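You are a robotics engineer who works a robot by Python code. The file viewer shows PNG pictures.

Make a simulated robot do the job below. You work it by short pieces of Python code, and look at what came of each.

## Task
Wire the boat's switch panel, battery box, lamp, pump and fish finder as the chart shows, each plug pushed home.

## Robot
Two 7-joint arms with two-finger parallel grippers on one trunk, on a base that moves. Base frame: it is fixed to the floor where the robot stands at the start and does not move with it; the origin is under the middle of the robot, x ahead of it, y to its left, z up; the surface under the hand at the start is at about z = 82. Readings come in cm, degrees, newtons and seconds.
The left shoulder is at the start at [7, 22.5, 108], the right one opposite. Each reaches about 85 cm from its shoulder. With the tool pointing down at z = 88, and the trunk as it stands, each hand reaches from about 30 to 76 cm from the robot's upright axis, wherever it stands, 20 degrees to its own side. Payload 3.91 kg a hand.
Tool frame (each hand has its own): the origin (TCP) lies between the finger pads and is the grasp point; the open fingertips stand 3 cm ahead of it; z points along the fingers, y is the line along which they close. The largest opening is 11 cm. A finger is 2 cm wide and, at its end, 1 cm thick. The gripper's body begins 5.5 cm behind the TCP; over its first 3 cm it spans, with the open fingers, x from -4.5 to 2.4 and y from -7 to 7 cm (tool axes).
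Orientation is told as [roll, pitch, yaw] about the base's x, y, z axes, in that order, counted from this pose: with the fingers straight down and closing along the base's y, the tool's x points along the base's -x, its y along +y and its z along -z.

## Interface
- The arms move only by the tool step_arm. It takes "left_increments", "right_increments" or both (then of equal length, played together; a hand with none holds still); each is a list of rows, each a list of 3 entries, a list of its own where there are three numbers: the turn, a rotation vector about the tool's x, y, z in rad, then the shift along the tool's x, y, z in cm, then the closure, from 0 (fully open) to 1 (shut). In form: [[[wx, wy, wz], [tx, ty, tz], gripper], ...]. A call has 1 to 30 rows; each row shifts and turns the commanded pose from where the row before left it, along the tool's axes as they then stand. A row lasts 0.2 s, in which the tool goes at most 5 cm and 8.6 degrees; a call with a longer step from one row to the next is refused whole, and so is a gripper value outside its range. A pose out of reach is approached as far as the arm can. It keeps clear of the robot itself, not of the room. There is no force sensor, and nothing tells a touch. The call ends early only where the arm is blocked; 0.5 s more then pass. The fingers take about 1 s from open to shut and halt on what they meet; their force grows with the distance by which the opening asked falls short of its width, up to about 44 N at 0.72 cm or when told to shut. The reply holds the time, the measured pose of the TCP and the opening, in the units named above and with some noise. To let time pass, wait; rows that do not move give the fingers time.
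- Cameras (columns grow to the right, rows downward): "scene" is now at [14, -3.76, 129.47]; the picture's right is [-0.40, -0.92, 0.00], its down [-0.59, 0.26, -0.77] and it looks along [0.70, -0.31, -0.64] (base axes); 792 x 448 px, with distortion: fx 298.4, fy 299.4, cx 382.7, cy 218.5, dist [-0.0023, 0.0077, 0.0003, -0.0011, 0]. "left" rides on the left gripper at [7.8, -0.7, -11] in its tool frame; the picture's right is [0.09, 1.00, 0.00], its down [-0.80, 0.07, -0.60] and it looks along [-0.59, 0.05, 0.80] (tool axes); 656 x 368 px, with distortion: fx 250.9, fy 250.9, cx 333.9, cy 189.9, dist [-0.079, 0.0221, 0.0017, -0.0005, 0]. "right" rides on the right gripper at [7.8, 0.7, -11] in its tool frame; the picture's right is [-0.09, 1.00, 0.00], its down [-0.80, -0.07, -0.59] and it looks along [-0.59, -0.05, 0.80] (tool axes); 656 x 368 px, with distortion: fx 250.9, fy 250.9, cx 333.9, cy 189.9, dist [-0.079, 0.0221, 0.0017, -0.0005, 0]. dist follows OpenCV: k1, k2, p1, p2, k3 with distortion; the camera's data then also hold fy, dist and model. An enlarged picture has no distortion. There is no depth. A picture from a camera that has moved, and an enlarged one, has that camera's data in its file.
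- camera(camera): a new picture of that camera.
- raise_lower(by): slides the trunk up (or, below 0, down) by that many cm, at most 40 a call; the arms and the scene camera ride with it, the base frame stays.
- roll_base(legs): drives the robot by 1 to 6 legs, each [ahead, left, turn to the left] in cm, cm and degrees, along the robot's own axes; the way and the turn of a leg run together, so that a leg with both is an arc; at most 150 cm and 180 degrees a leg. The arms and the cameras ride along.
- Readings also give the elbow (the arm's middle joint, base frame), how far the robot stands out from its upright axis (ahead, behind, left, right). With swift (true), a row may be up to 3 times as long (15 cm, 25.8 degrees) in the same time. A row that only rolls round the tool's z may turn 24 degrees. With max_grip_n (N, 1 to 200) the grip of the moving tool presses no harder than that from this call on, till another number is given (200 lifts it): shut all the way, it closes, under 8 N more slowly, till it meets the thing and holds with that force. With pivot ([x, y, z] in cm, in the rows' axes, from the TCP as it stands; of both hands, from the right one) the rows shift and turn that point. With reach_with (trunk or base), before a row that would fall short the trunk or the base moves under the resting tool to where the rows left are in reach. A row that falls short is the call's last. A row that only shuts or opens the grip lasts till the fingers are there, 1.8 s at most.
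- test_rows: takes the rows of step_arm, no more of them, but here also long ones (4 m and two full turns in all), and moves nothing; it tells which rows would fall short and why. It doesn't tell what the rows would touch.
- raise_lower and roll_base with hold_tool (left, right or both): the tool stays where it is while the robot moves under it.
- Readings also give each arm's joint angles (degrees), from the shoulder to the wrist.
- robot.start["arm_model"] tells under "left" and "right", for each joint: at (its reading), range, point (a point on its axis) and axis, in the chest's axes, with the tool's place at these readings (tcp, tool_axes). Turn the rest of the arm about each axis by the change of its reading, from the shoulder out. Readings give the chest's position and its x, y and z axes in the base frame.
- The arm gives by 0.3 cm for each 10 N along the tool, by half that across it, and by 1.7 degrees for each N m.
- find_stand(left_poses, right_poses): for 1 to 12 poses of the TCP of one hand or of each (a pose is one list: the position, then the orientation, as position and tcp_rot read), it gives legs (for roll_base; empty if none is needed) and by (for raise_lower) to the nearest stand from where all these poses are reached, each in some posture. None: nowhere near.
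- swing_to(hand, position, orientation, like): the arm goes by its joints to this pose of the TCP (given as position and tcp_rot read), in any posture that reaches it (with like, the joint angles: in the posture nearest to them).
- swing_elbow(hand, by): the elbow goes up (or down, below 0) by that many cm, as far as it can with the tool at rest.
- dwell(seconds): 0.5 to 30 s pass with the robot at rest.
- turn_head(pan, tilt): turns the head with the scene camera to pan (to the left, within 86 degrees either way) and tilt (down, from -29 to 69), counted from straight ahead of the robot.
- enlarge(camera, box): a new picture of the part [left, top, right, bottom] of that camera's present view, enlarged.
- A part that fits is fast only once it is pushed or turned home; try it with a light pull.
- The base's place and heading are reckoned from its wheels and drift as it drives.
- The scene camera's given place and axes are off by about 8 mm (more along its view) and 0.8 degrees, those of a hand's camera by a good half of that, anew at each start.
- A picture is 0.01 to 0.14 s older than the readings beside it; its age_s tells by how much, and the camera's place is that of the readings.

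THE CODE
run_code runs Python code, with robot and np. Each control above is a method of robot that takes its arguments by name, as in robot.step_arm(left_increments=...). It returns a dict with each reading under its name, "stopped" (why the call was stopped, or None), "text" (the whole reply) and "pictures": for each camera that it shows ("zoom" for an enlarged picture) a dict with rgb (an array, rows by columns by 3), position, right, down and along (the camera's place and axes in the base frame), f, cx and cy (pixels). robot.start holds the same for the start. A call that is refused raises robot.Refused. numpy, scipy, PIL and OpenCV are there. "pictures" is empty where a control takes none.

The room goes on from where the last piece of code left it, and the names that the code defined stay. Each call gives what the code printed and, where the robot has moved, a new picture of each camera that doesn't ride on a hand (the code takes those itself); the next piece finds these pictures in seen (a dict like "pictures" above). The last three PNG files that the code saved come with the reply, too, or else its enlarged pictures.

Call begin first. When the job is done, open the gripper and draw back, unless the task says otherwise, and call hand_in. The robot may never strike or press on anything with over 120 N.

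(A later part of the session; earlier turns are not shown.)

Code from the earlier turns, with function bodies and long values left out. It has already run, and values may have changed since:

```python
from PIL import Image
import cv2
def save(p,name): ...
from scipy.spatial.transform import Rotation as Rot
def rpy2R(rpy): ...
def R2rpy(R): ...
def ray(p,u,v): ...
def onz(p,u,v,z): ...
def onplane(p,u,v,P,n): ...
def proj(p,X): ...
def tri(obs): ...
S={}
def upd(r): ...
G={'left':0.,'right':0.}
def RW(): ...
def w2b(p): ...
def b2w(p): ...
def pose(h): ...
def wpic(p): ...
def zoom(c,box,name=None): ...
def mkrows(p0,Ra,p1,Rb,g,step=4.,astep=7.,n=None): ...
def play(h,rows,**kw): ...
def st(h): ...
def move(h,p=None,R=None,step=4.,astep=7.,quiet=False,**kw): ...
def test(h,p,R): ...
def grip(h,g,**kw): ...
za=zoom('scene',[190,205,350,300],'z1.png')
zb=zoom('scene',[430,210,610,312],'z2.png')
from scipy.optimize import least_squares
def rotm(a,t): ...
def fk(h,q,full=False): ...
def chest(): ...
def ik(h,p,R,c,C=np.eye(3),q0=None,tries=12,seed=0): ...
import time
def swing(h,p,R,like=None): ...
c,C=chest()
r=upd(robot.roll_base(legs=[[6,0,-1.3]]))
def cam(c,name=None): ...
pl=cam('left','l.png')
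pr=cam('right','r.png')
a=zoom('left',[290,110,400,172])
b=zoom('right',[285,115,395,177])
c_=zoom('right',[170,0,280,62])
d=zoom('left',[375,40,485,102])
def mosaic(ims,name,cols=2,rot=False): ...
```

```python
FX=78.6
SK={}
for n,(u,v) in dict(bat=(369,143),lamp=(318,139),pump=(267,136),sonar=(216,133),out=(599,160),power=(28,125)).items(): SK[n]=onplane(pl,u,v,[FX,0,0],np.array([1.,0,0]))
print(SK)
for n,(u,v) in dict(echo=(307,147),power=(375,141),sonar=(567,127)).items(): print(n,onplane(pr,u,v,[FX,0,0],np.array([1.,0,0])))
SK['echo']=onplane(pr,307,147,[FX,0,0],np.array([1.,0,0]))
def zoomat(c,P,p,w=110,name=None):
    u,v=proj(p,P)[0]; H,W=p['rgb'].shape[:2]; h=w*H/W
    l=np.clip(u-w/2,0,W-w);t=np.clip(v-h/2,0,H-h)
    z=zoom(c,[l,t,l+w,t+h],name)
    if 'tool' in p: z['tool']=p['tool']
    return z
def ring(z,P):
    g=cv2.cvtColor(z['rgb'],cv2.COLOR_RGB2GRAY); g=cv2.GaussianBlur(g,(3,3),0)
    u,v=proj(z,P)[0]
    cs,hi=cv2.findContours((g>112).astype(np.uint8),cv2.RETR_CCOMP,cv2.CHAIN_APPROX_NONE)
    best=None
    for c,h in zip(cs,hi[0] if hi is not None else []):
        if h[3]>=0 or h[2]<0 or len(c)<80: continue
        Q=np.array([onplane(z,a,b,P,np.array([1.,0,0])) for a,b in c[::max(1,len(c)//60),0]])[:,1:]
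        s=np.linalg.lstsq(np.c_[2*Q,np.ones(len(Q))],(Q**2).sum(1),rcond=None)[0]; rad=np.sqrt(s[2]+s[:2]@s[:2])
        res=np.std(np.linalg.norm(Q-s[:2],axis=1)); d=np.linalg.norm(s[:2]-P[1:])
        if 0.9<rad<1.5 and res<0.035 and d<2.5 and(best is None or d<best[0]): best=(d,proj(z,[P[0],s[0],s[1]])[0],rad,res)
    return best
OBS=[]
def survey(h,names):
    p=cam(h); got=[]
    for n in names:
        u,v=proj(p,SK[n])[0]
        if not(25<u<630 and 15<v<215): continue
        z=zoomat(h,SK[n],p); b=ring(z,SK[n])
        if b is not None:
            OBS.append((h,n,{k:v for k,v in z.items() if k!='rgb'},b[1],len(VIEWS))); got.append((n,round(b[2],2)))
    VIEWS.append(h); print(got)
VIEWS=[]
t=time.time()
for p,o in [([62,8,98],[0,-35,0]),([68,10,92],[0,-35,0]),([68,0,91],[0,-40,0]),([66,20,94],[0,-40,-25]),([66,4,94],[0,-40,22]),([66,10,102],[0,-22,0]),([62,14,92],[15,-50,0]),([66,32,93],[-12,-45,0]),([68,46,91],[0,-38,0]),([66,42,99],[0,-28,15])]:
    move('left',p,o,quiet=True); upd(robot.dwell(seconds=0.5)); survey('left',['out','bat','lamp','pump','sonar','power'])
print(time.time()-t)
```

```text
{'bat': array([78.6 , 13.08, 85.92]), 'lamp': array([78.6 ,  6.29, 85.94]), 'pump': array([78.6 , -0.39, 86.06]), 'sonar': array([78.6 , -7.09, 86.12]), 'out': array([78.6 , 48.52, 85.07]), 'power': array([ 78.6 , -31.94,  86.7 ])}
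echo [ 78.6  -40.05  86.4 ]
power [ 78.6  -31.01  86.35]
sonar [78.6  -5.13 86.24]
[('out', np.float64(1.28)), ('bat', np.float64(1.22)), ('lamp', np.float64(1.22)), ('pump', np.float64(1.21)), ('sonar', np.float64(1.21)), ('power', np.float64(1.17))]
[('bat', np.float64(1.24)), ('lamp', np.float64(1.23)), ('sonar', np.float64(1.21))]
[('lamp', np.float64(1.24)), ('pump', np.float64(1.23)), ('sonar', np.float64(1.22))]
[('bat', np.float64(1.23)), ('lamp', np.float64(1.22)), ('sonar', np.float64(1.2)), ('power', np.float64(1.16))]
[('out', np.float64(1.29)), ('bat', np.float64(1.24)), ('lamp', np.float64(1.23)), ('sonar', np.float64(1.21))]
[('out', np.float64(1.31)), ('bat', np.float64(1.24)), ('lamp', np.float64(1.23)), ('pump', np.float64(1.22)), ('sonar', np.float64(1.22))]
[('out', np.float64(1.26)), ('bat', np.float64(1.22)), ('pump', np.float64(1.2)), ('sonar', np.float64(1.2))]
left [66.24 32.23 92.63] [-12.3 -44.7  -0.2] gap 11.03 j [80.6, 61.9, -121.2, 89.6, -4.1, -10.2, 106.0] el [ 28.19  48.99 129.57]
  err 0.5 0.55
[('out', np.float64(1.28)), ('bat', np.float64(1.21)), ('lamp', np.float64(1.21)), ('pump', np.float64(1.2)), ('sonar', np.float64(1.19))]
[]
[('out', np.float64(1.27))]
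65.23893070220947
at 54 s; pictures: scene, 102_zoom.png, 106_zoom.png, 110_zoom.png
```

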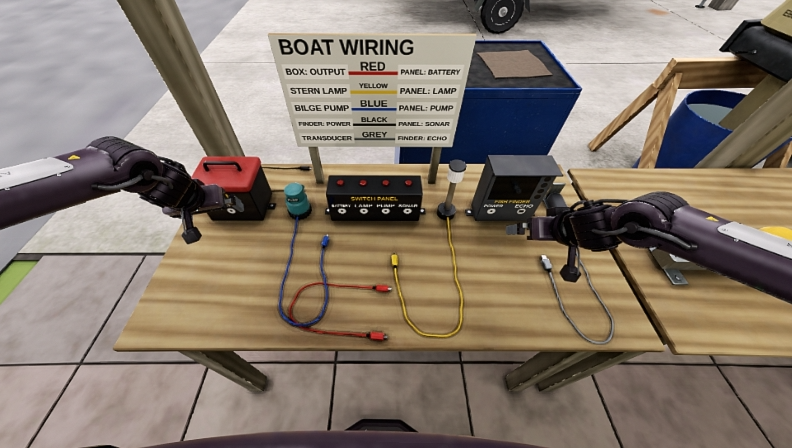

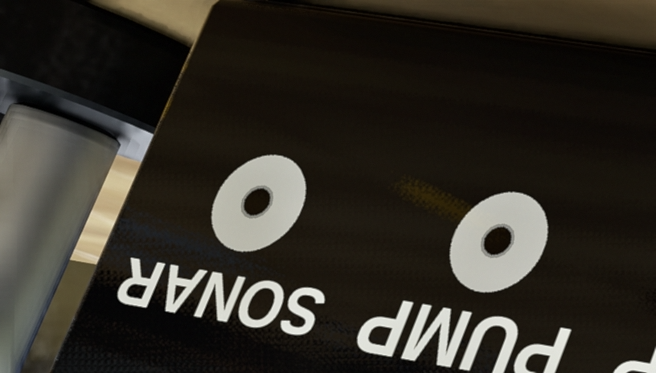

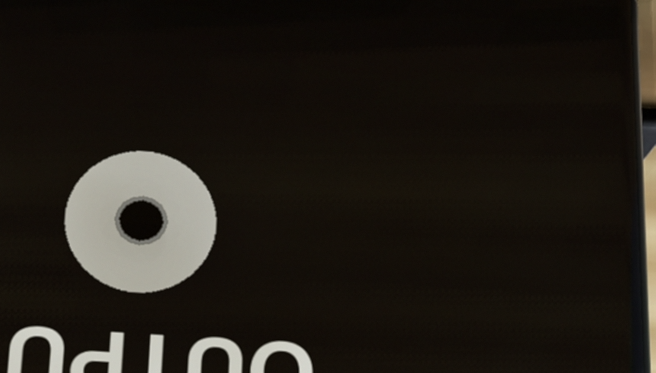

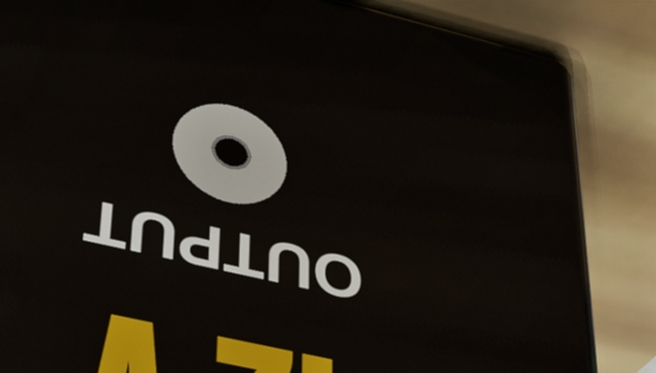

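```python
move('left',[58,38,104],[0,-35,0],quiet=True)
for p,o in [([62,-36,98],[0,-35,0]),([67,-35,92],[0,-35,0]),([67,-28,91],[0,-42,0]),([66,-42,94],[0,-40,22]),([65,-26,95],[0,-40,-22]),([65,-24,102],[0,-24,0]),([62,-18,92],[-15,-50,0]),([66,-12,93],[12,-45,0]),([68,-4,91],[0,-38,0]),([66,-2,99],[0,-28,15]),([60,-12,96],[0,-40,-10])]:
    move('right',p,o,quiet=True); upd(robot.dwell(seconds=0.5)); survey('right',['bat','lamp','pump','sonar','power','echo'])
move('right',[58,-38,104],[0,-35,0],quiet=True)
names=list(SK)
def corr(p,x):
    q=dict(p); Rc=np.array([p['right'],p['down'],p['along']]).T
    U,_,Vt=np.linalg.svd(Rc); Rc=U@Vt
    q['position']=np.array(p['position'])+Rc@x[:3]; Rn=Rc@Rot.from_rotvec(x[3:6]).as_matrix()
    q['right'],q['down'],q['along']=Rn.T; return q
def res(x):
    o=[]
    for h,n,z,uv,vi in OBS:
        q=corr(z,x[:6] if h=='left' else x[6:12]); P=x[12+3*names.index(n):15+3*names.index(n)]
        o.extend((proj(q,P)[0]-uv)/z['f']*np.linalg.norm(P-q['position']))
    return np.r_[o,0.03*x[:3]/0.5,0.03*x[3:6]/0.01,0.03*x[6:9]/0.5,0.03*x[9:12]/0.01]
x0=np.r_[np.zeros(12),np.concatenate([SK[n] for n in names])]
o=least_squares(res,x0)
print('rms',np.sqrt(np.mean(o.fun[:-12]**2)),np.abs(o.fun).max())
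print(o.x[:3],np.degrees(o.x[3:6]),o.x[6:9],np.degrees(o.x[9:12]))
for i,n in enumerate(names): print(n,o.x[12+3*i:15+3*i])
for k,(h,n,z,uv,vi) in enumerate(OBS): print(vi,h,n,o.fun[2*k:2*k+2],end=' | ')
save(cam('right'),'r.png')
```

```text
[('pump', np.float64(1.2)), ('sonar', np.float64(1.21)), ('power', np.float64(1.19)), ('echo', np.float64(1.18))]
[('sonar', np.float64(1.22)), ('power', np.float64(1.19)), ('echo', np.float64(1.19))]
[('pump', np.float64(1.22)), ('sonar', np.float64(1.22)), ('power', np.float64(1.19))]
[('power', np.float64(1.19)), ('echo', np.float64(1.19))]
[('sonar', np.float64(1.22)), ('power', np.float64(1.19)), ('echo', np.float64(1.19))]
[('bat', np.float64(1.23)), ('lamp', np.float64(1.22)), ('pump', np.float64(1.22)), ('sonar', np.float64(1.21)), ('power', np.float64(1.19)), ('echo', np.float64(1.18))]
[('lamp', np.float64(1.22)), ('pump', np.float64(1.21)), ('sonar', np.float64(1.2)), ('power', np.float64(1.18)), ('echo', np.float64(1.18))]
[('bat', np.float64(1.23)), ('lamp', np.float64(1.23)), ('pump', np.float64(1.21)), ('sonar', np.float64(1.21)), ('power', np.float64(1.19)), ('echo', np.float64(1.18))]
[('bat', np.float64(1.23)), ('pump', np.float64(1.22)), ('sonar', np.float64(1.21)), ('power', np.float64(1.19))]
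[('lamp', np.float64(1.21)), ('pump', np.float64(1.21)), ('sonar', np.float64(1.21)), ('power', np.float64(1.18))]
[('bat', np.float64(1.22)), ('lamp', np.float64(1.22)), ('pump', np.float64(1.21)), ('sonar', np.float64(1.2)), ('echo', np.float64(1.18))]
rms 0.06778599101137994 0.2545397462951666
[ 0.03  0.26 -0.41] [ 0.08 -0.11  0.46] [ 0.35  0.27 -0.6 ] [ 0.11  0.13 -0.37]
bat [76.35 12.91 87.23]
lamp [76.5   6.51 87.22]
pump [76.65  0.1  87.19]
sonar [76.76 -6.27 87.18]
out [75.81 45.25 87.23]
power [ 77.21 -30.89  87.12]
echo [ 77.18 -39.65  87.21]
0 left out [-0.17  0.05] | 0 left bat [-0.03  0.03] | 0 left lamp [-0.04  0.04] | 0 left pump [-0.04  0.03] | 0 left sonar [-0.03  0.04] | 0 left power [-0.07  0.04] | 1 left bat [-0.01  0.02] | 1 left lamp [-0.04  0.02] | 1 left sonar [-0.08 -0.02] | 2 left lamp [ 0.05 -0.03] | 2 left pump [ 0.03 -0.04] | 2 left sonar [ 0.04 -0.03] | 3 left bat [0.   0.06] | 3 left lamp [0.02 0.05] | 3 left sonar [0.03 0.01] | 3 left power [ 0.02 -0.06] | 4 left out [ 0.12 -0.02] | 4 left bat [-0.   -0.03] | 4 left lamp [-0.06 -0.03] | 4 left sonar [-0.15 -0.05] | 5 left out [0.06 0.02] | 5 left bat [0.01 0.02] | 5 left lamp [0.02 0.05] | 5 left pump [0.01 0.07] | 5 left sonar [0.05 0.08] | 6 left out [ 0.07 -0.13] | 6 left bat [ 0.06 -0.08] | 6 left pump [ 0.08 -0.12] | 6 left sonar [ 0.15 -0.13] | 7 left out [0.06 0.07] | 7 left bat [-0.02  0.03] | 7 left lamp [-0.01  0.03] | 7 left pump [0.01 0.01] | 7 left sonar [-0.02 -0.  ] | 9 left out [-0.1   0.05] | 10 right pump [ 0.02 -0.05] | 10 right sonar [ 0.04 -0.05] | 10 right power [ 0.01 -0.02] | 10 right echo [ 0.06 -0.04] | 11 right sonar [ 0.01 -0.09] | 11 right power [-0.04 -0.03] | 11 right echo [-0.03 -0.02] | 12 right pump [0.12 0.09] | 12 right sonar [0.13 0.07] | 12 right power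 [0.06 0.03] | 13 right power [-0.07 -0.07] | 13 right echo [ 0.06 -0.05] | 14 right sonar [-0.05  0.13] | 14 right power [-0.01  0.06] | 14 right echo [-0.08  0.07] | 15 right bat [-0.08 -0.03] | 15 right lamp [-0.13  0.02] | 15 right pump [-0.16  0.04] | 15 right sonar [-0.09  0.03] | 15 right power [-0.04  0.07] | 15 right echo [-0.1   0.02] | 16 right lamp [0.13 0.02] | 16 right pump [ 0.02 -0.01] | 16 right sonar [ 0.03 -0.01] | 16 right power [ 0.01 -0.02] | 16 right echo [-0.11  0.02] | 17 right bat [ 0.14 -0.09] | 17 right lamp [ 0.09 -0.08] | 17 right pump [ 0.06 -0.07] | 17 right sonar [ 0.1  -0.07] | 17 right power [ 0.25 -0.12] | 17 right echo [ 0.11 -0.07] | 18 right bat [0.04 0.09] | 18 right pump [-0.05  0.07] | 18 right sonar [-0.04  0.06] | 18 right power [-0.09  0.06] | 19 right lamp [-0.04 -0.04] | 19 right pump [-0.08 -0.04] | 19 right sonar [-0.07 -0.03] | 19 right power [-0.03 -0.03] | 20 right bat [-0.06  0.03] | 20 right lamp [-0.06  0.04] | 20 right pump [-0.08  0.04] | 20 right sonar [-0.01  0.02] | 20 right echo [0.01 0.06] |
at 79 s; pictures: scene, r.png
```

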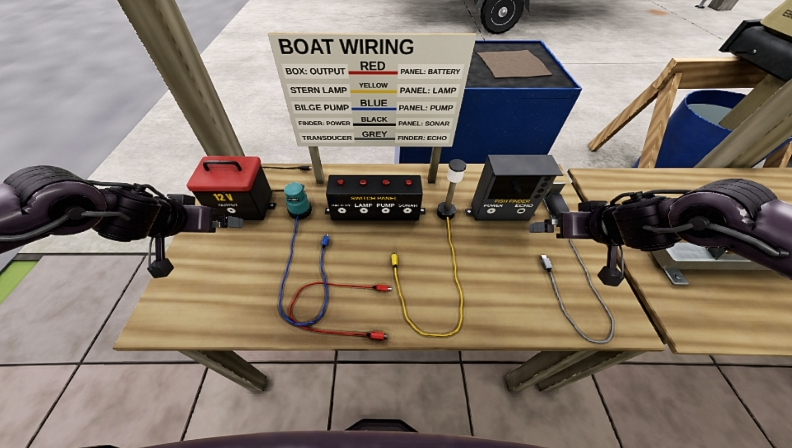

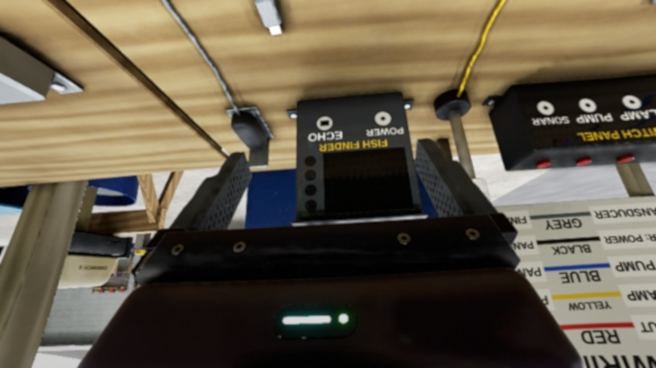

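```python
CX={'left':o.x[:6].copy(),'right':o.x[6:12].copy(),'scene':np.zeros(6)}
SKb={n:w2b(o.x[12+3*i:15+3*i]) for i,n in enumerate(names)}
TH=-48.45
SK={n:b2w(p) for n,p in SKb.items()}; print(SK)
OBS_old=OBS; OBS=[]
def cam(c,name=None):
    p=corr(wpic(robot.camera(camera=c)['pictures'][c]),CX[c])
    if c!='scene': p['tool']=pose(c)
    if name: save(p,name)
    return p
def zoom(c,box,name=None):
    p=corr(wpic(robot.enlarge(camera=c,box=[int(b) for b in box])['pictures']['zoom']),CX[c])
    if c!='scene': p['tool']=pose(c)
    if name: save(p,name)
    return p
def grid(p,step=50):
    im=np.ascontiguousarray(p['rgb'] if isinstance(p,dict) else p).copy()
    H,W=im.shape[:2]
    for x in range(0,W,step):
        cv2.line(im,(x,0),(x,6),(0,255,255),1); cv2.putText(im,str(x),(x+2,16),0,0.33,(0,255,255),1)
    for y in range(step,H,step):
        cv2.line(im,(0,y),(6,y),(0,255,255),1); cv2.putText(im,str(y),(8,y+4),0,0.33,(0,255,255),1)
    for x in range(step,W,step):
        for y in range(step,H,step): im[y,x]=(0,255,255)
    return im
sc=cam('scene'); Y0=onz(sc,394,261,83.3); print(Y0)
V=[]
for p,oo in [([Y0[0]+1,Y0[1],93],[0,-5,0]),([Y0[0],Y0[1]-3,91],[0,-15,70]),([Y0[0]-4,Y0[1],90],[0,-35,0])]:
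    move('right',p,oo,quiet=True); upd(robot.dwell(seconds=0.5)); pp=cam('right'); V.append(zoomat('right',Y0,pp,130))
mosaic([grid(v) for v in V]+[pp],'m.png')
```

```text
{'bat': array([76.57, 11.5 , 87.23]), 'lamp': array([76.61,  5.11, 87.22]), 'pump': array([76.64, -1.3 , 87.19]), 'sonar': array([76.63, -7.67, 87.18]), 'out': array([76.63, 43.85, 87.23]), 'power': array([ 76.63, -32.3 ,  87.12]), 'echo': array([ 76.44, -41.06,  87.21])}
[63.09 -3.62 83.3 ]
at 89 s; pictures: scene, m.png
```

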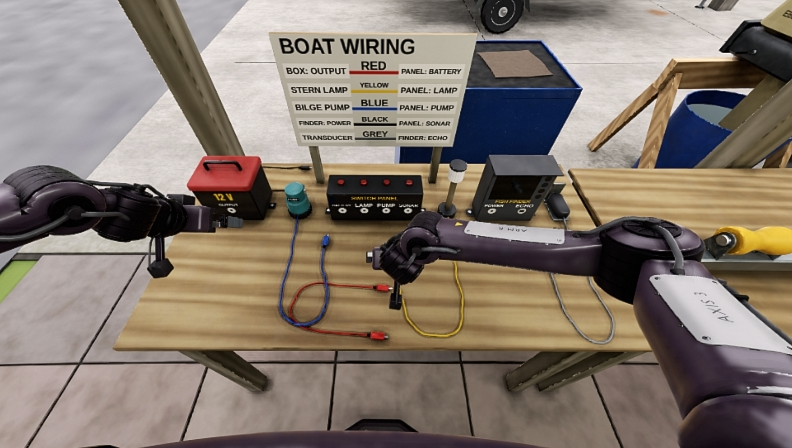

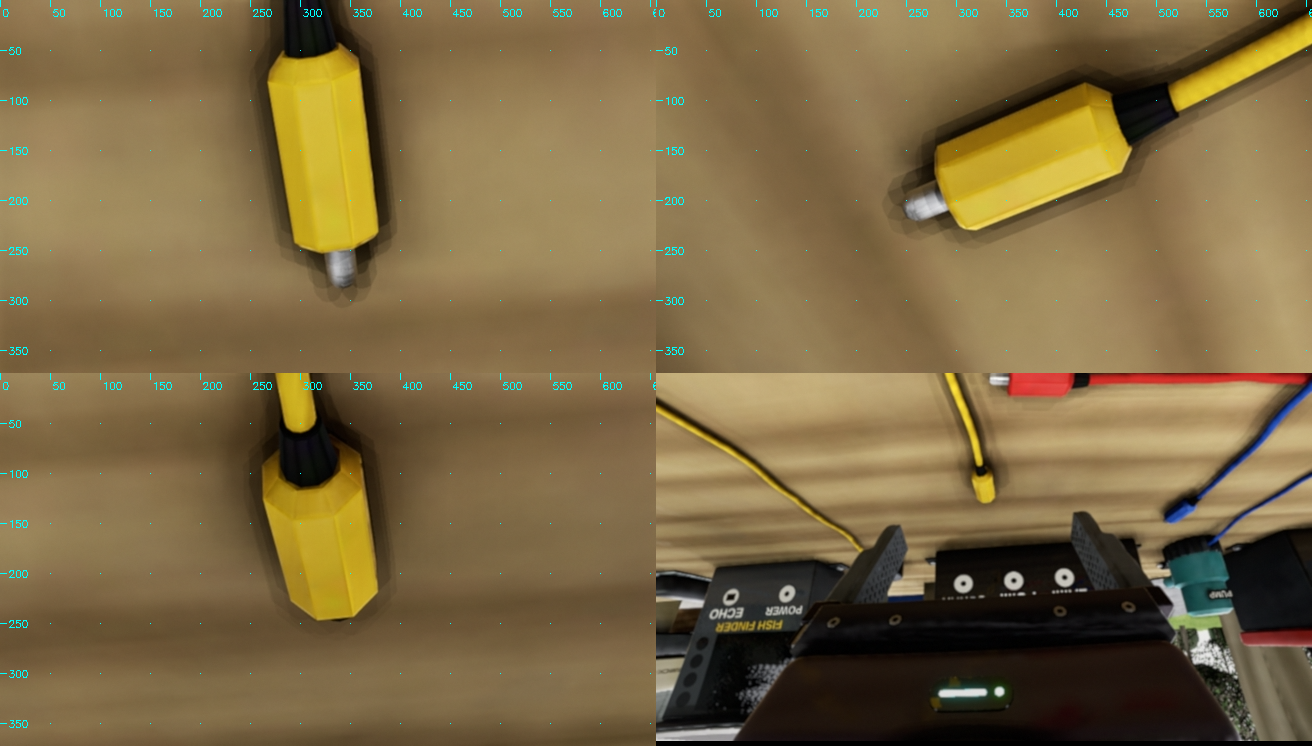

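```python
def cmask(rgb,col):
    h=cv2.cvtColor(cv2.GaussianBlur(rgb,(3,3),0),cv2.COLOR_RGB2HSV).astype(int); H,Sa,Va=h[...,0],h[...,1],h[...,2]
    if col=='yellow': m=(H>=17)&(H<=32)&(Sa>165)&(Va>85)
    if col=='blue': m=(H>=100)&(H<=125)&(Sa>100)&(Va>50)
    if col=='red': m=((H<=7)|(H>=170))&(Sa>130)&(Va>60)
    return m.astype(np.uint8)
def bodycontour(z,col,P):
    m=cmask(z['rgb'],col); m=cv2.morphologyEx(m,cv2.MORPH_OPEN,np.ones((3,3),np.uint8))
    n,lab,stt,cen=cv2.connectedComponentsWithStats(m)
    dt=cv2.distanceTransform(m,cv2.DIST_L2,5); k=lab.ravel()[dt.argmax()]
    cs,_=cv2.findContours((lab==k).astype(np.uint8),cv2.RETR_EXTERNAL,cv2.CHAIN_APPROX_NONE)
    return max(cs,key=len)[:,0].astype(float)
def plugR(x): return Rot.from_euler('ZYX',[x[3],x[4],x[5]],degrees=True).as_matrix()
def octv(x,D):
    a,L,ch,a2=D; R=plugR(x); ang=np.radians(22.5+45*np.arange(8)); k=1/np.cos(np.pi/8); o=[]
    for s,r in((0,a),(-L,a),(-L-ch,a2)): o.append(np.c_[np.full(8,s),r*k*np.cos(ang),r*k*np.sin(ang)])
    return np.concatenate(o)@R.T+x[:3]
ANG=np.radians(np.arange(0,360,7.5)); DIRS=np.c_[np.cos(ANG),np.sin(ANG)]
def drawplug(z,x,D,pin=(1.0,0.275)):
    im=z['rgb'].copy(); uv=proj(z,octv(x,D))
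    for j in range(3):
        for i in range(8):
            cv2.line(im,tuple(np.int32(uv[8*j+i].round())),tuple(np.int32(uv[8*j+(i+1)%8].round())),(0,255,0),1)
            if j<2: cv2.line(im,tuple(np.int32(uv[8*j+i].round())),tuple(np.int32(uv[8*j+8+i].round())),(0,255,0),1)
    t=np.linspace(0,2*np.pi,25); R=plugR(x)
    c=proj(z,np.c_[np.full(25,pin[0]),pin[1]*np.cos(t),pin[1]*np.sin(t)]@R.T+x[:3])
    cv2.polylines(im,[np.int32(c.round())],False,(255,0,255),1)
    return im
Cs=[bodycontour(v,'yellow',Y0) for v in V]
def f(x):
    o=[]
    for i,(v,c) in enumerate(zip(V,Cs)):
        uv=proj(v,octv(x[:6],x[6:10]))+x[10+2*i:12+2*i]
        o.extend((uv@DIRS.T).max(0)-(c@DIRS.T).max(0)-0.5)
    return np.r_[o,x[10:]*0.4]
o=least_squares(f,np.r_[Y0+[1.5,0,0],5,0,0,.8,3,.3,.5,np.zeros(6)],loss='soft_l1',f_scale=1.5)
print(o.x,np.std(o.fun))
print('tip',tri([(V[0],342,281),(V[1],252,211)]),'boot',tri([(V[1],516,97),(V[2],298,58)]))
xy=o.x[:6].copy(); D=o.x[6:10].copy()
mosaic([drawplug(v,xy,D) for v in V],'m.png')
```

```text
[ 63.71  -3.58  83.21   2.75   1.49   1.1    0.72   2.67   0.26   0.52
   1.36   4.88   4.67 -16.36  -0.96  -0.82] 2.83324488393711
tip (array([64.62, -3.58, 83.07]), [0.12, 0.12]) boot (array([59.75, -3.89, 83.27]), [0.15, 0.15])
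at 89 s; pictures: m.png
```

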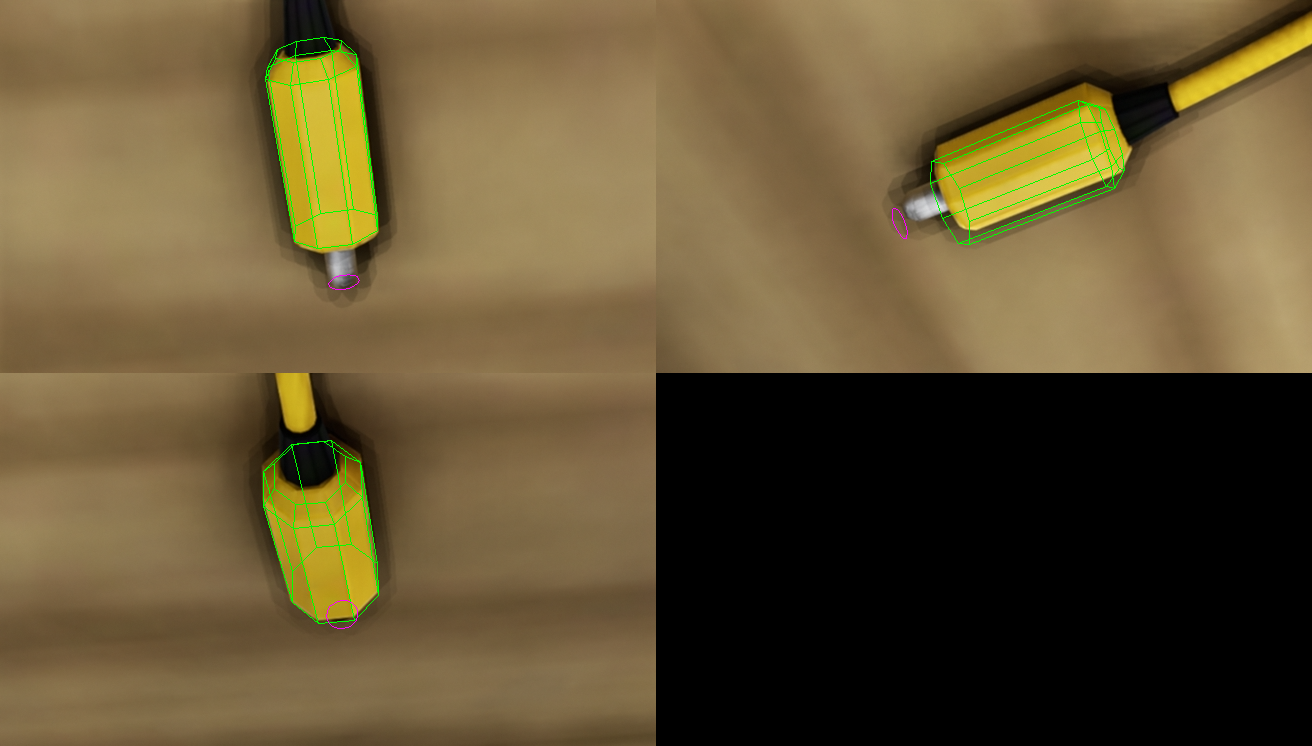

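```python
def gap2g(gap): return float(np.clip(1-gap/11.,0,1))
def tcp_for(P,R,tz,tx=0.): # TCP so that tool point (tx,0,tz) lies at P
    if np.shape(R)==(3,): R=rpy2R(R)
    return np.array(P,float)-R@np.array([tx,0,tz])
grip('right',gap2g(4.5))
move('right',[60.8,-3.65,88],[0,-30,2.8])
c,C=chest(); print(ik('left',[61,17,89],[0,-45,-90],c,C,q0=np.array(S['left_joint angles'])))
move('left',[60,24,98],[0,-45,-90])
move('left',[60,18,89],[0,-45,-90])
pl=cam('left'); pr=cam('right')
zl=zoomat('left',[61.5,-3.6,85],pl,140); zr=zoomat('right',[62,-3.6,84],pr,140)
mosaic([pl,pr,zl,zr],'m.png',rot=True)
```

```text
right gap 4.54
right [61.06 -3.55 88.11] [ -0.1  -30.2    2.85] gap 4.54 j [66.3, 21.3, -98.5, 82.9, -46.9, -43.3, 133.4] el [ 38.87 -31.59 121.21]
  err 0.3 0.22
[(35.7, array([ 63.,  41., -90.,  62., -48.,  33.,  23.]), array([ 35.,  41., 122.]))]
left [60.09 23.96 98.44] [  0.4  -45.3  -90.55] gap 11.03 j [94.8, 54.6, -126.6, 80.4, -29.3, 45.8, 41.4] el [ 32.91  46.04 133.4 ]
  err 0.45 0.49
left [59.83 17.93 88.88] [ -0.4  -44.8  -89.35] gap 11.03 j [78.5, 43.8, -121.2, 71.6, -20.8, 39.6, 44.1] el [ 36.08  42.09 127.32]
  err 0.22 0.51
at 96 s; pictures: scene, m.png
```

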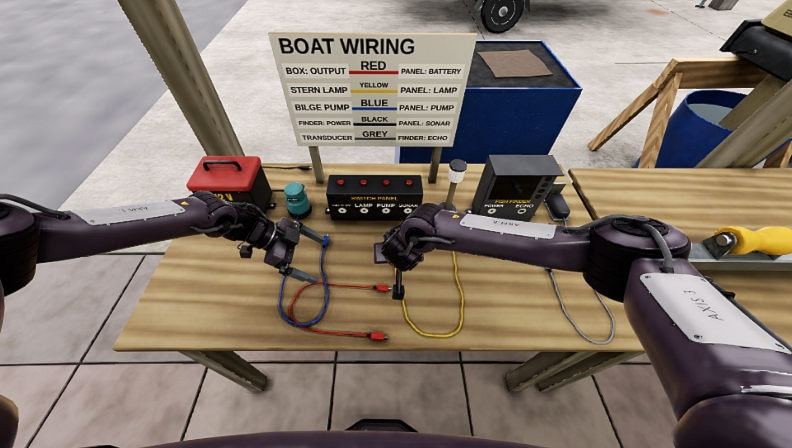

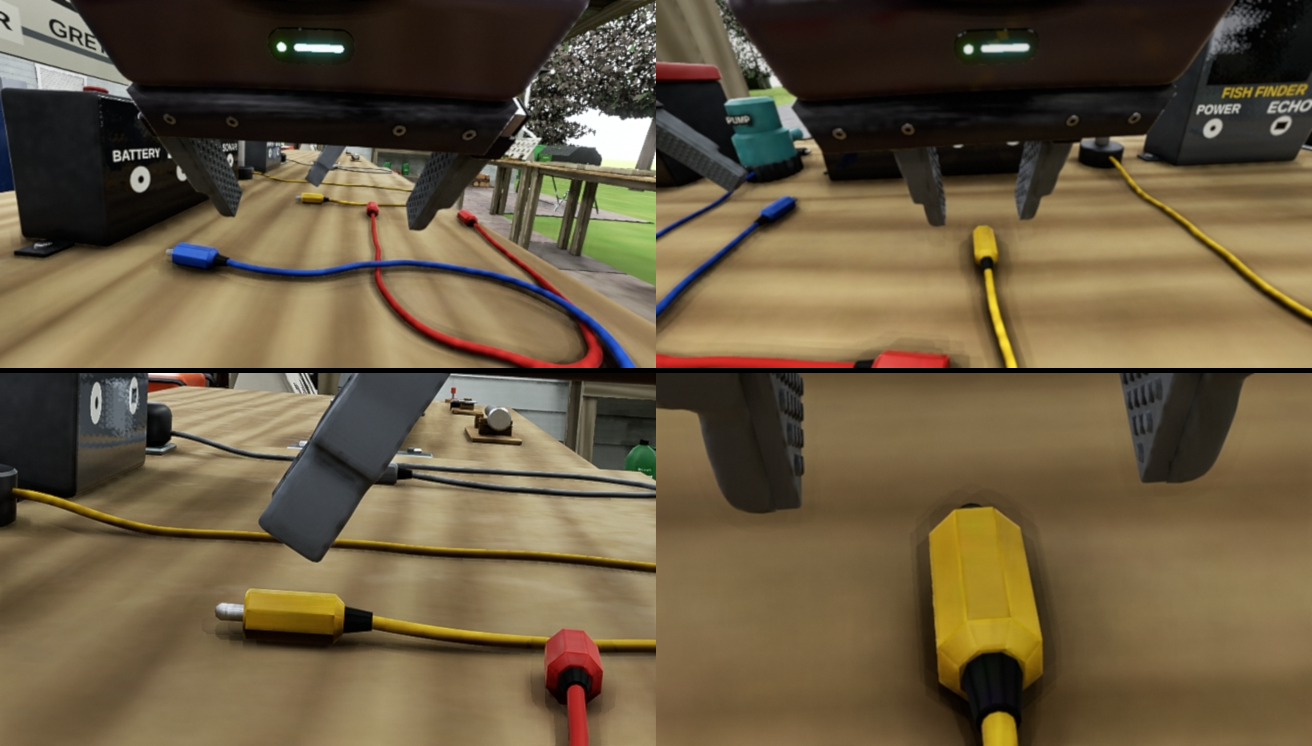

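```python
def unrot(z,x,y): H,W=z['rgb'].shape[:2]; return W-1-x,H-1-y
p,R=pose('right')
for x,y in[(317,561-373),(259,524-373)]:
    P=onplane(zl,*unrot(zl,x,y),p+R[:,1]*2.9,R[:,1]); print(P,R.T@(P-p))
for i in range(4):
    upd(robot.dwell(seconds=0.5)); print(pose('right')[0],R2rpy(pose('right')[1]),pose('left')[0],R2rpy(pose('left')[1]))
def fitplug(Vs,col,x0,D,fixroll=False,cont=None):
    Cs=cont or [bodycontour(v,col,None) for v in Vs]
    def f(x):
        o=[]
        for v,c in zip(Vs,Cs): o.extend((proj(v,octv(x[:6],D))@DIRS.T).max(0)-(c@DIRS.T).max(0)-0.5)
        return np.r_[o,x[5]*0.5]
    o=least_squares(f,x0,loss='soft_l1',f_scale=1.0); return o.x,np.median(np.abs(o.fun))
# dims from side view + own view
Cs=[bodycontour(v,'yellow',Y0) for v in V+[zl]]
def f(x):
    o=[]
    for i,(v,c) in enumerate(zip(V+[zl],Cs)):
        uv=proj(v,octv(x[:6],x[6:10]))+x[10+2*i:12+2*i]
        o.extend((uv@DIRS.T).max(0)-(c@DIRS.T).max(0)-0.5)
    return np.r_[o,x[10:]*0.3]
o=least_squares(f,np.r_[xy,D,np.zeros(8)],loss='soft_l1',f_scale=1.0); print(o.x); xy=o.x[:6].copy(); D=o.x[6:10].copy()
for x,y in[(214,611-373),(244,611-373),(373,621-373)]:
    P=onplane(zl,*unrot(zl,x,y),xy[:3],plugR(xy)[:,1]); print(P)
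mosaic([drawplug(zl,xy,D),drawplug(zr,xy,D)],'m.png',rot=True)
```

```text
[61.48 -0.88 85.32] [0.81 2.9  2.88]
[63.18 -0.79 86.28] [-1.14  2.9   2.91]
[60.9  -3.82 88.2 ] [  0.1  -30.2    2.95] [59.83 17.92 88.87] [ -0.4  -44.8  -89.35]
[60.9  -3.82 88.2 ] [  0.1  -30.2    2.95] [59.83 17.92 88.87] [ -0.4  -44.8  -89.35]
[60.9  -3.82 88.2 ] [  0.1  -30.2    2.95] [59.83 17.92 88.87] [ -0.4  -44.8  -89.35]
[60.9  -3.82 88.2 ] [  0.1  -30.2    2.95] [59.83 17.92 88.87] [ -0.4  -44.8  -89.35]
[ 63.4   -3.83  83.67   2.17   0.21   6.18   0.69   2.62   0.27   0.47
  17.83  12.51  -7.84 -16.19  14.25 -13.41  11.57 -16.95]
[64.8  -3.7  82.95]
[63.87 -3.74 83.01]
[59.83 -3.89 82.97]
at 98 s; pictures: scene, m.png
```

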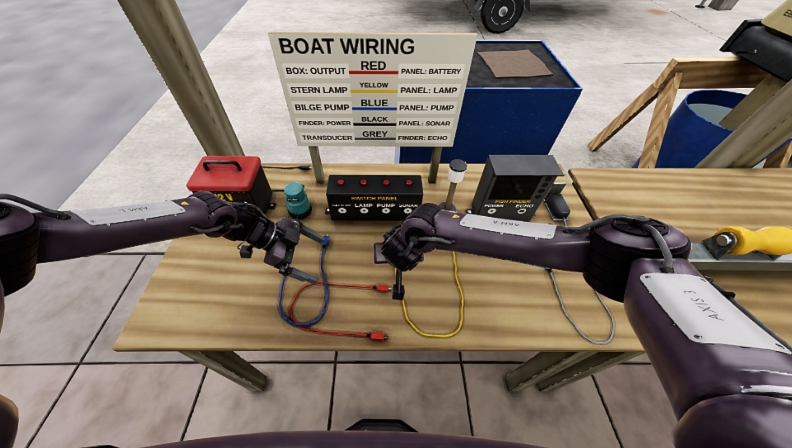

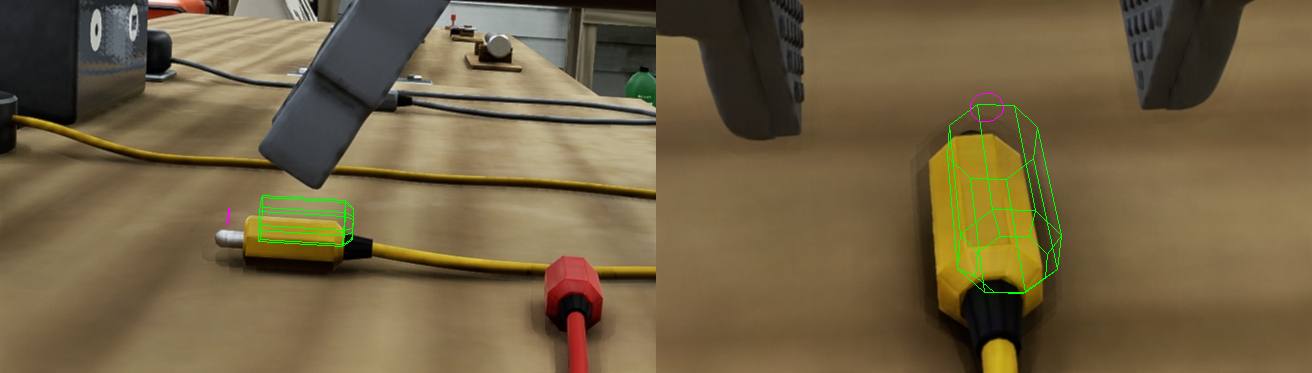

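```python
def move(h,p=None,R=None,step=4.,astep=7.,quiet=False,fine=False,**kw):
    p0,Ra=pose(h)
    p=p0 if p is None else np.array(p,float)
    if R is None: R=Ra
    elif np.shape(R)==(3,): R=rpy2R(R)
    for it in range(3 if fine else 1):
        p0,Ra=pose(h)
        r=play(h,mkrows(p0,Ra,p,R,G[h],step,astep),**kw)
        if 'out of reach' in r['text'] or r['stopped']: print(r['text'])
        upd(robot.dwell(seconds=0.5))
        p1,Rb=pose(h)
        e=np.linalg.norm(p1-p); ea=np.degrees(np.linalg.norm(Rot.from_matrix(Rb.T@R).as_rotvec()))
        if (e<0.06 and ea<0.3) or e>1 or r['stopped']: break
    if not quiet or e>0.4 or ea>1.5: st(h); print('  err',round(e,2),round(ea,2))
    return r
pl=cam('left'); pr=cam('right')
zl=zoomat('left',[61.5,-3.6,84],pl,110); zr=zoomat('right',[62,-3.6,83.5],pr,140)
Cs=[bodycontour(v,'yellow',Y0) for v in (zl,zr)]
def f(x):
    o=[]
    for i,(v,c) in enumerate(zip((zl,zr),Cs)):
        o.extend((proj(v,octv(x[:6],x[6:10]))@DIRS.T).max(0)-(c@DIRS.T).max(0)-0.5)
    return np.r_[o]
o=least_squares(f,np.r_[63.8,-3.6,83.1,2.5,0,0,D],loss='soft_l1',f_scale=1.0); print(o.x,np.median(abs(o.fun))); xy=o.x[:6].copy(); D=o.x[6:10].copy()
mosaic([drawplug(zl,xy,D),drawplug(zr,xy,D)],'m.png',rot=True)
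```

```text
[63.64 -3.56 83.01  2.41  0.52 14.47  0.69  2.64  0.26  0.2 ] 2.424957507380512
at 98 s; pictures: m.png
```

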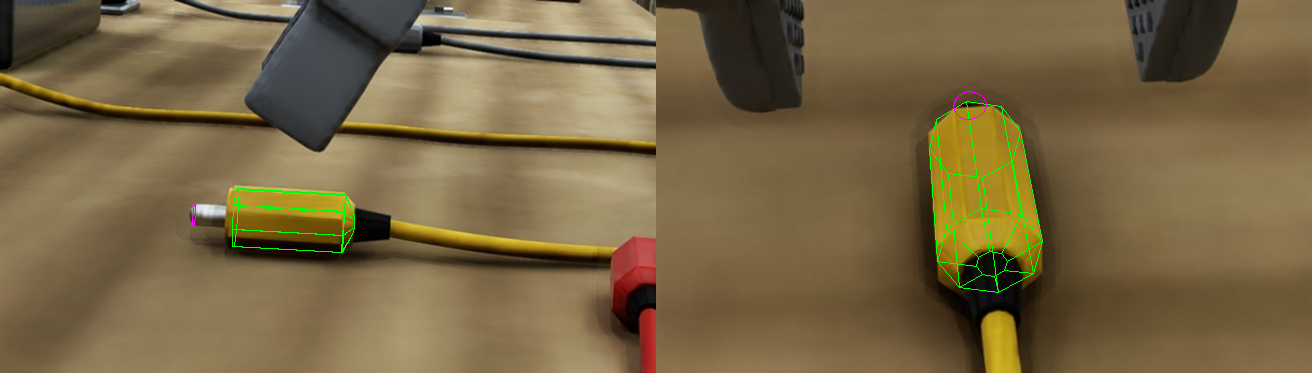

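```python
move('right',[60.95,-3.66,86.2],[0,-30,2.4],fine=True)
move('right',[60.95,-3.66,85.4],[0,-30,2.4],fine=True)
pl=cam('left'); pr=cam('right')
zl=zoomat('left',[61.5,-3.6,84],pl,110); zr=zoomat('right',[62,-3.6,83.5],pr,140)
mosaic([zl,zr],'m.png',rot=True)
```

```text
right [61.01 -3.63 86.36] [ -0.3  -30.2    2.15] gap 4.54 j [65.2, 19.7, -100.5, 80.1, -43.9, -43.3, 133.0] el [ 38.84 -31.17 120.55]
  err 0.17 0.52
right [60.9  -3.76 85.58] [ -0.4  -30.1    2.15] gap 4.54 j [64.5, 19.4, -100.8, 79.0, -42.8, -43.1, 132.0] el [ 38.68 -30.76 120.36]
  err 0.21 0.58
at 104 s; pictures: scene, m.png
```

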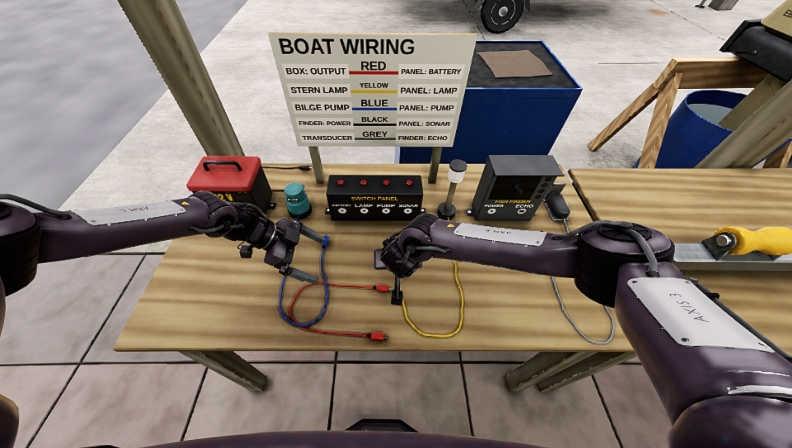

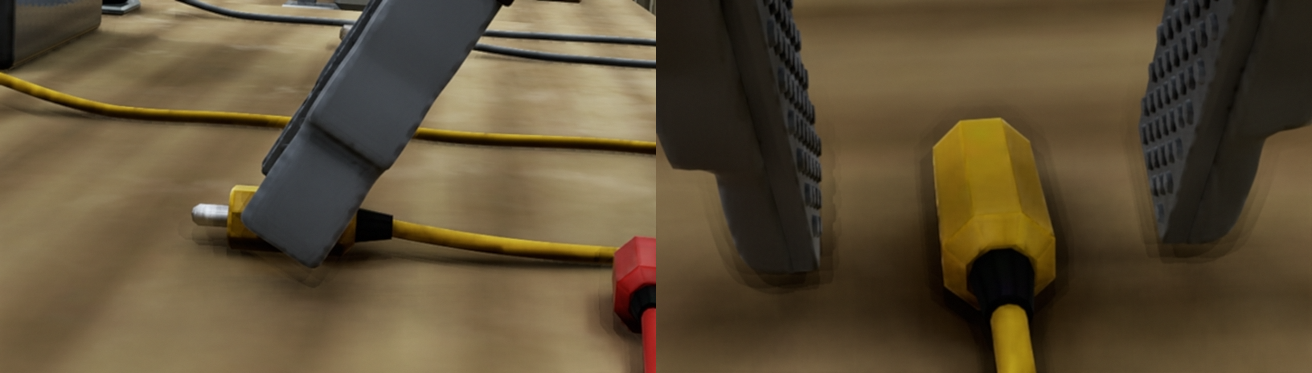

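```python
def nudge(h,d=(0,0,0),rv=(0,0,0),n=1,pivot=None,show=True,wait=0.5):
    p0,Ra=pose(h); Rb=Rot.from_rotvec(np.radians(rv)).as_matrix()@Ra
    p1=p0+np.array(d,float)
    if pivot is not None: p1=p1+(Ra-Rb)@np.array(pivot)
    r=play(h,mkrows(p0,Ra,p1,Rb,G[h],n=n))
    if 'out of reach' in r['text'] or r['stopped']: print(r['text'])
    if wait: upd(robot.dwell(seconds=wait))
    p,R=pose(h)
    if show: print(h,'moved',p-p0,np.degrees(Rot.from_matrix(R@Ra.T).as_rotvec()),'at',p,R2rpy(R),S[h+'_finger_gap'])
    return r
nudge('right',[0,0.05,-0.15])
grip('right',1.0); upd(robot.dwell(seconds=0.5)); st('right')
zl0=zoomat('left',[61.5,-3.6,84],pl,110)
nudge('right',[0,0,4.2],n=4)
for d in([0,0,0],[0,0.1,0],[0,0.1,0],[0,0.1,0],[0,-0.1,0],[0,-0.1,0],[0,-0.1,0],[0,0,0.1],[0,0,0.1],[0,0,-0.1],[0,0,-0.1],[0.3,0,0],[0.3,0,0],[0.3,0,0]): print(d,end=' '); nudge('right',d)
pl=cam('left'); pr=cam('right')
zl=zoomat('left',[62.5,-3.6,87.5],pl,110); zr=zoomat('right',[63,-3.6,87.2],pr,140)
mosaic([zl0,zl,zr,pr],'m.png',rot=True)
```

```text
right moved [-0.04  0.14 -0.26] [-0.09 -0.    0.15] at [60.86 -3.62 85.32] [ -0.5  -30.1    2.35] 4.54
right gap 1.34
right [60.87 -3.65 85.34] [ -0.5  -29.9    2.35] gap 1.34 j [64.4, 19.1, -100.8, 78.5, -42.8, -43.0, 131.9] el [ 38.47 -30.41 119.89]
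right moved [-0.09 -0.08  4.12] [0. 0. 0.] at [60.79 -3.74 89.46] [ -0.5  -29.9    2.35] 1.34
[0, 0, 0] right moved [ 0.02 -0.01  0.01] [0. 0. 0.] at [60.81 -3.74 89.47] [ -0.5  -29.9    2.35] 1.34
[0, 0.1, 0] right moved [0.09 0.13 0.03] [0. 0. 0.] at [60.9  -3.61 89.5 ] [ -0.5  -29.9    2.35] 1.34
[0, 0.1, 0] right moved [0.02 0.22 0.07] [0. 0. 0.] at [60.92 -3.39 89.57] [ -0.5  -29.9    2.35] 1.34
[0, 0.1, 0] right moved [-0.01  0.2  -0.07] [0. 0. 0.] at [60.91 -3.19 89.5 ] [ -0.5  -29.9    2.35] 1.34
[0, -0.1, 0] right moved [-0.   -0.23  0.03] [ 0.  -0.   0.1] at [60.91 -3.42 89.53] [ -0.5  -29.9    2.45] 1.34
[0, -0.1, 0] right moved [ 0.13 -0.2   0.09] [ 0.  -0.1 -0.1] at [61.04 -3.62 89.62] [ -0.5  -30.     2.35] 1.34
[0, -0.1, 0] right moved [ 0.08 -0.19 -0.11] [0.08 0.1  0.05] at [61.12 -3.8  89.51] [ -0.4  -29.9    2.35] 1.34
[0, 0, 0.1] right moved [-0.01  0.01  0.  ] [-0.09 -0.   -0.05] at [61.11 -3.8  89.51] [ -0.5  -29.9    2.35] 1.34
[0, 0, 0.1] right moved [-0.19  0.18  0.23] [0. 0. 0.] at [60.92 -3.62 89.74] [ -0.5  -29.9    2.35] 1.34
[0, 0, -0.1] right moved [ 0.17 -0.08 -0.13] [ 0.  -0.  -0.1] at [61.09 -3.7  89.61] [ -0.5  -29.9    2.25] 1.34
[0, 0, -0.1] right moved [-0.17 -0.05  0.06] [0. 0. 0.] at [60.92 -3.75 89.67] [ -0.5  -29.9    2.25] 1.34
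[0.3, 0, 0] right moved [ 0.36  0.1  -0.14] [ 0.  -0.1  0.1] at [61.28 -3.65 89.53] [ -0.5  -30.     2.35] 1.34
[0.3, 0, 0] right moved [ 0.38 -0.08 -0.01] [0. 0. 0.] at [61.66 -3.74 89.52] [ -0.5  -30.     2.35] 1.34
[0.3, 0, 0] right moved [ 0.25  0.06 -0.06] [0.09 0.   0.05] at [61.91 -3.68 89.46] [ -0.4  -30.     2.35] 1.34
at 122 s; pictures: scene, m.png
```

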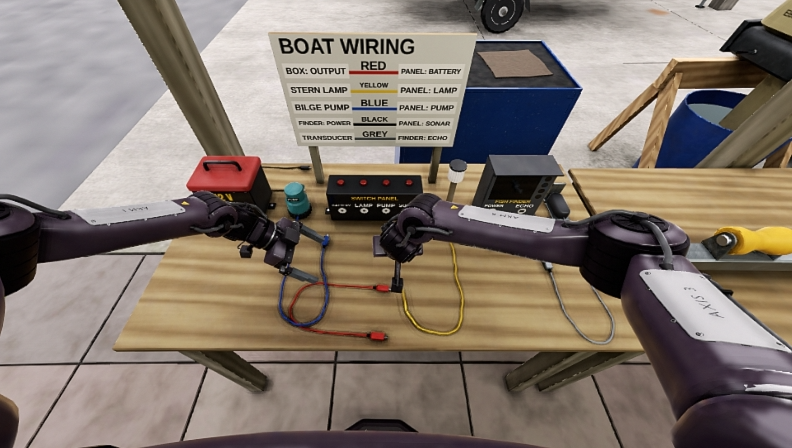

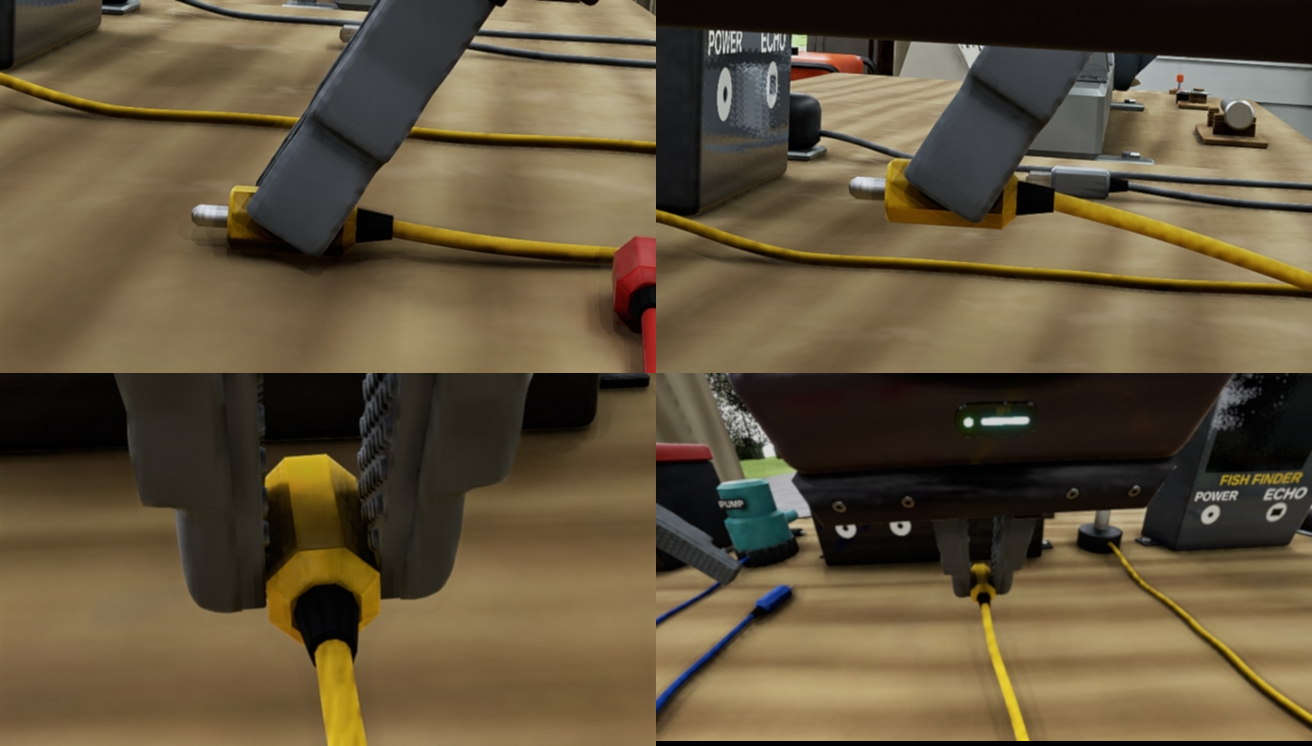

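```python
p,R=pose('right')
pts=[onplane(zl,*unrot(zl,x,y),p,R[:,1]) for x,y in[(193,187),(231,190),(399,202)]]
for P in pts: print(P,R.T@(P-p))
ax=pts[0]-pts[2]; print('pitch',np.degrees(np.arctan2(ax[2],np.hypot(*ax[:2]))))
tipT=R.T@(pts[0]-p)
move('left',[62,26,93],[0,-45,-80],quiet=True)
move('left',[65,25,89.5],[0,-45,-75])
Rg=rpy2R([0,-30,0])
move('right',SK['lamp']+[-3,0,0.3]-Rg@tipT,Rg,step=2.5)
move('right',SK['lamp']+[-1.0,0,0]-Rg@tipT,Rg,step=1)
def look(h,o,P,w1=110,w2=110,name='m.png'):
    global pa,pb,za,zb
    pa=cam(h); pb=cam(o)
    za=zoomat(h,P,pa,w1); zb=zoomat(o,P,pb,w2)
    mosaic([grid(za['rgb'][::-1,::-1]),grid(zb['rgb'][::-1,::-1]),pa['rgb'][::-1,::-1],pb['rgb'][::-1,::-1]],name)
look('right','left',SK['lamp']+[-1.5,0,0],130,80)
```

```text
[65.63 -3.55 87.19] [-2.09  0.    3.83]
[64.72 -3.59 87.17] [-1.29  0.    3.39]
[60.69 -3.74 87.15] [ 2.21 -0.    1.39]
pitch 0.47713758235716924
left [64.84 24.82 89.45] [  0.1  -45.4  -75.35] gap 11.03 j [74.4, 47.1, -115.9, 62.8, -18.0, 40.3, 50.2] el [ 34.79  42.93 126.71]
  err 0.25 0.49
right [69.76  5.3  89.8 ] [  0.3  -30.1    0.05] gap 1.34 j [67.3, -4.0, -93.5, 45.3, -47.2, -34.9, 125.9] el [ 40.31 -18.57 121.92]
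  err 0.23 0.34
right [71.81  4.9  89.59] [  0.1  -30.1   -0.35] gap 1.34 j [67.2, -8.2, -93.0, 35.3, -45.0, -31.2, 121.1] el [ 39.9  -16.48 121.77]
  err 0.24 0.33
at 129 s; pictures: scene, m.png
```

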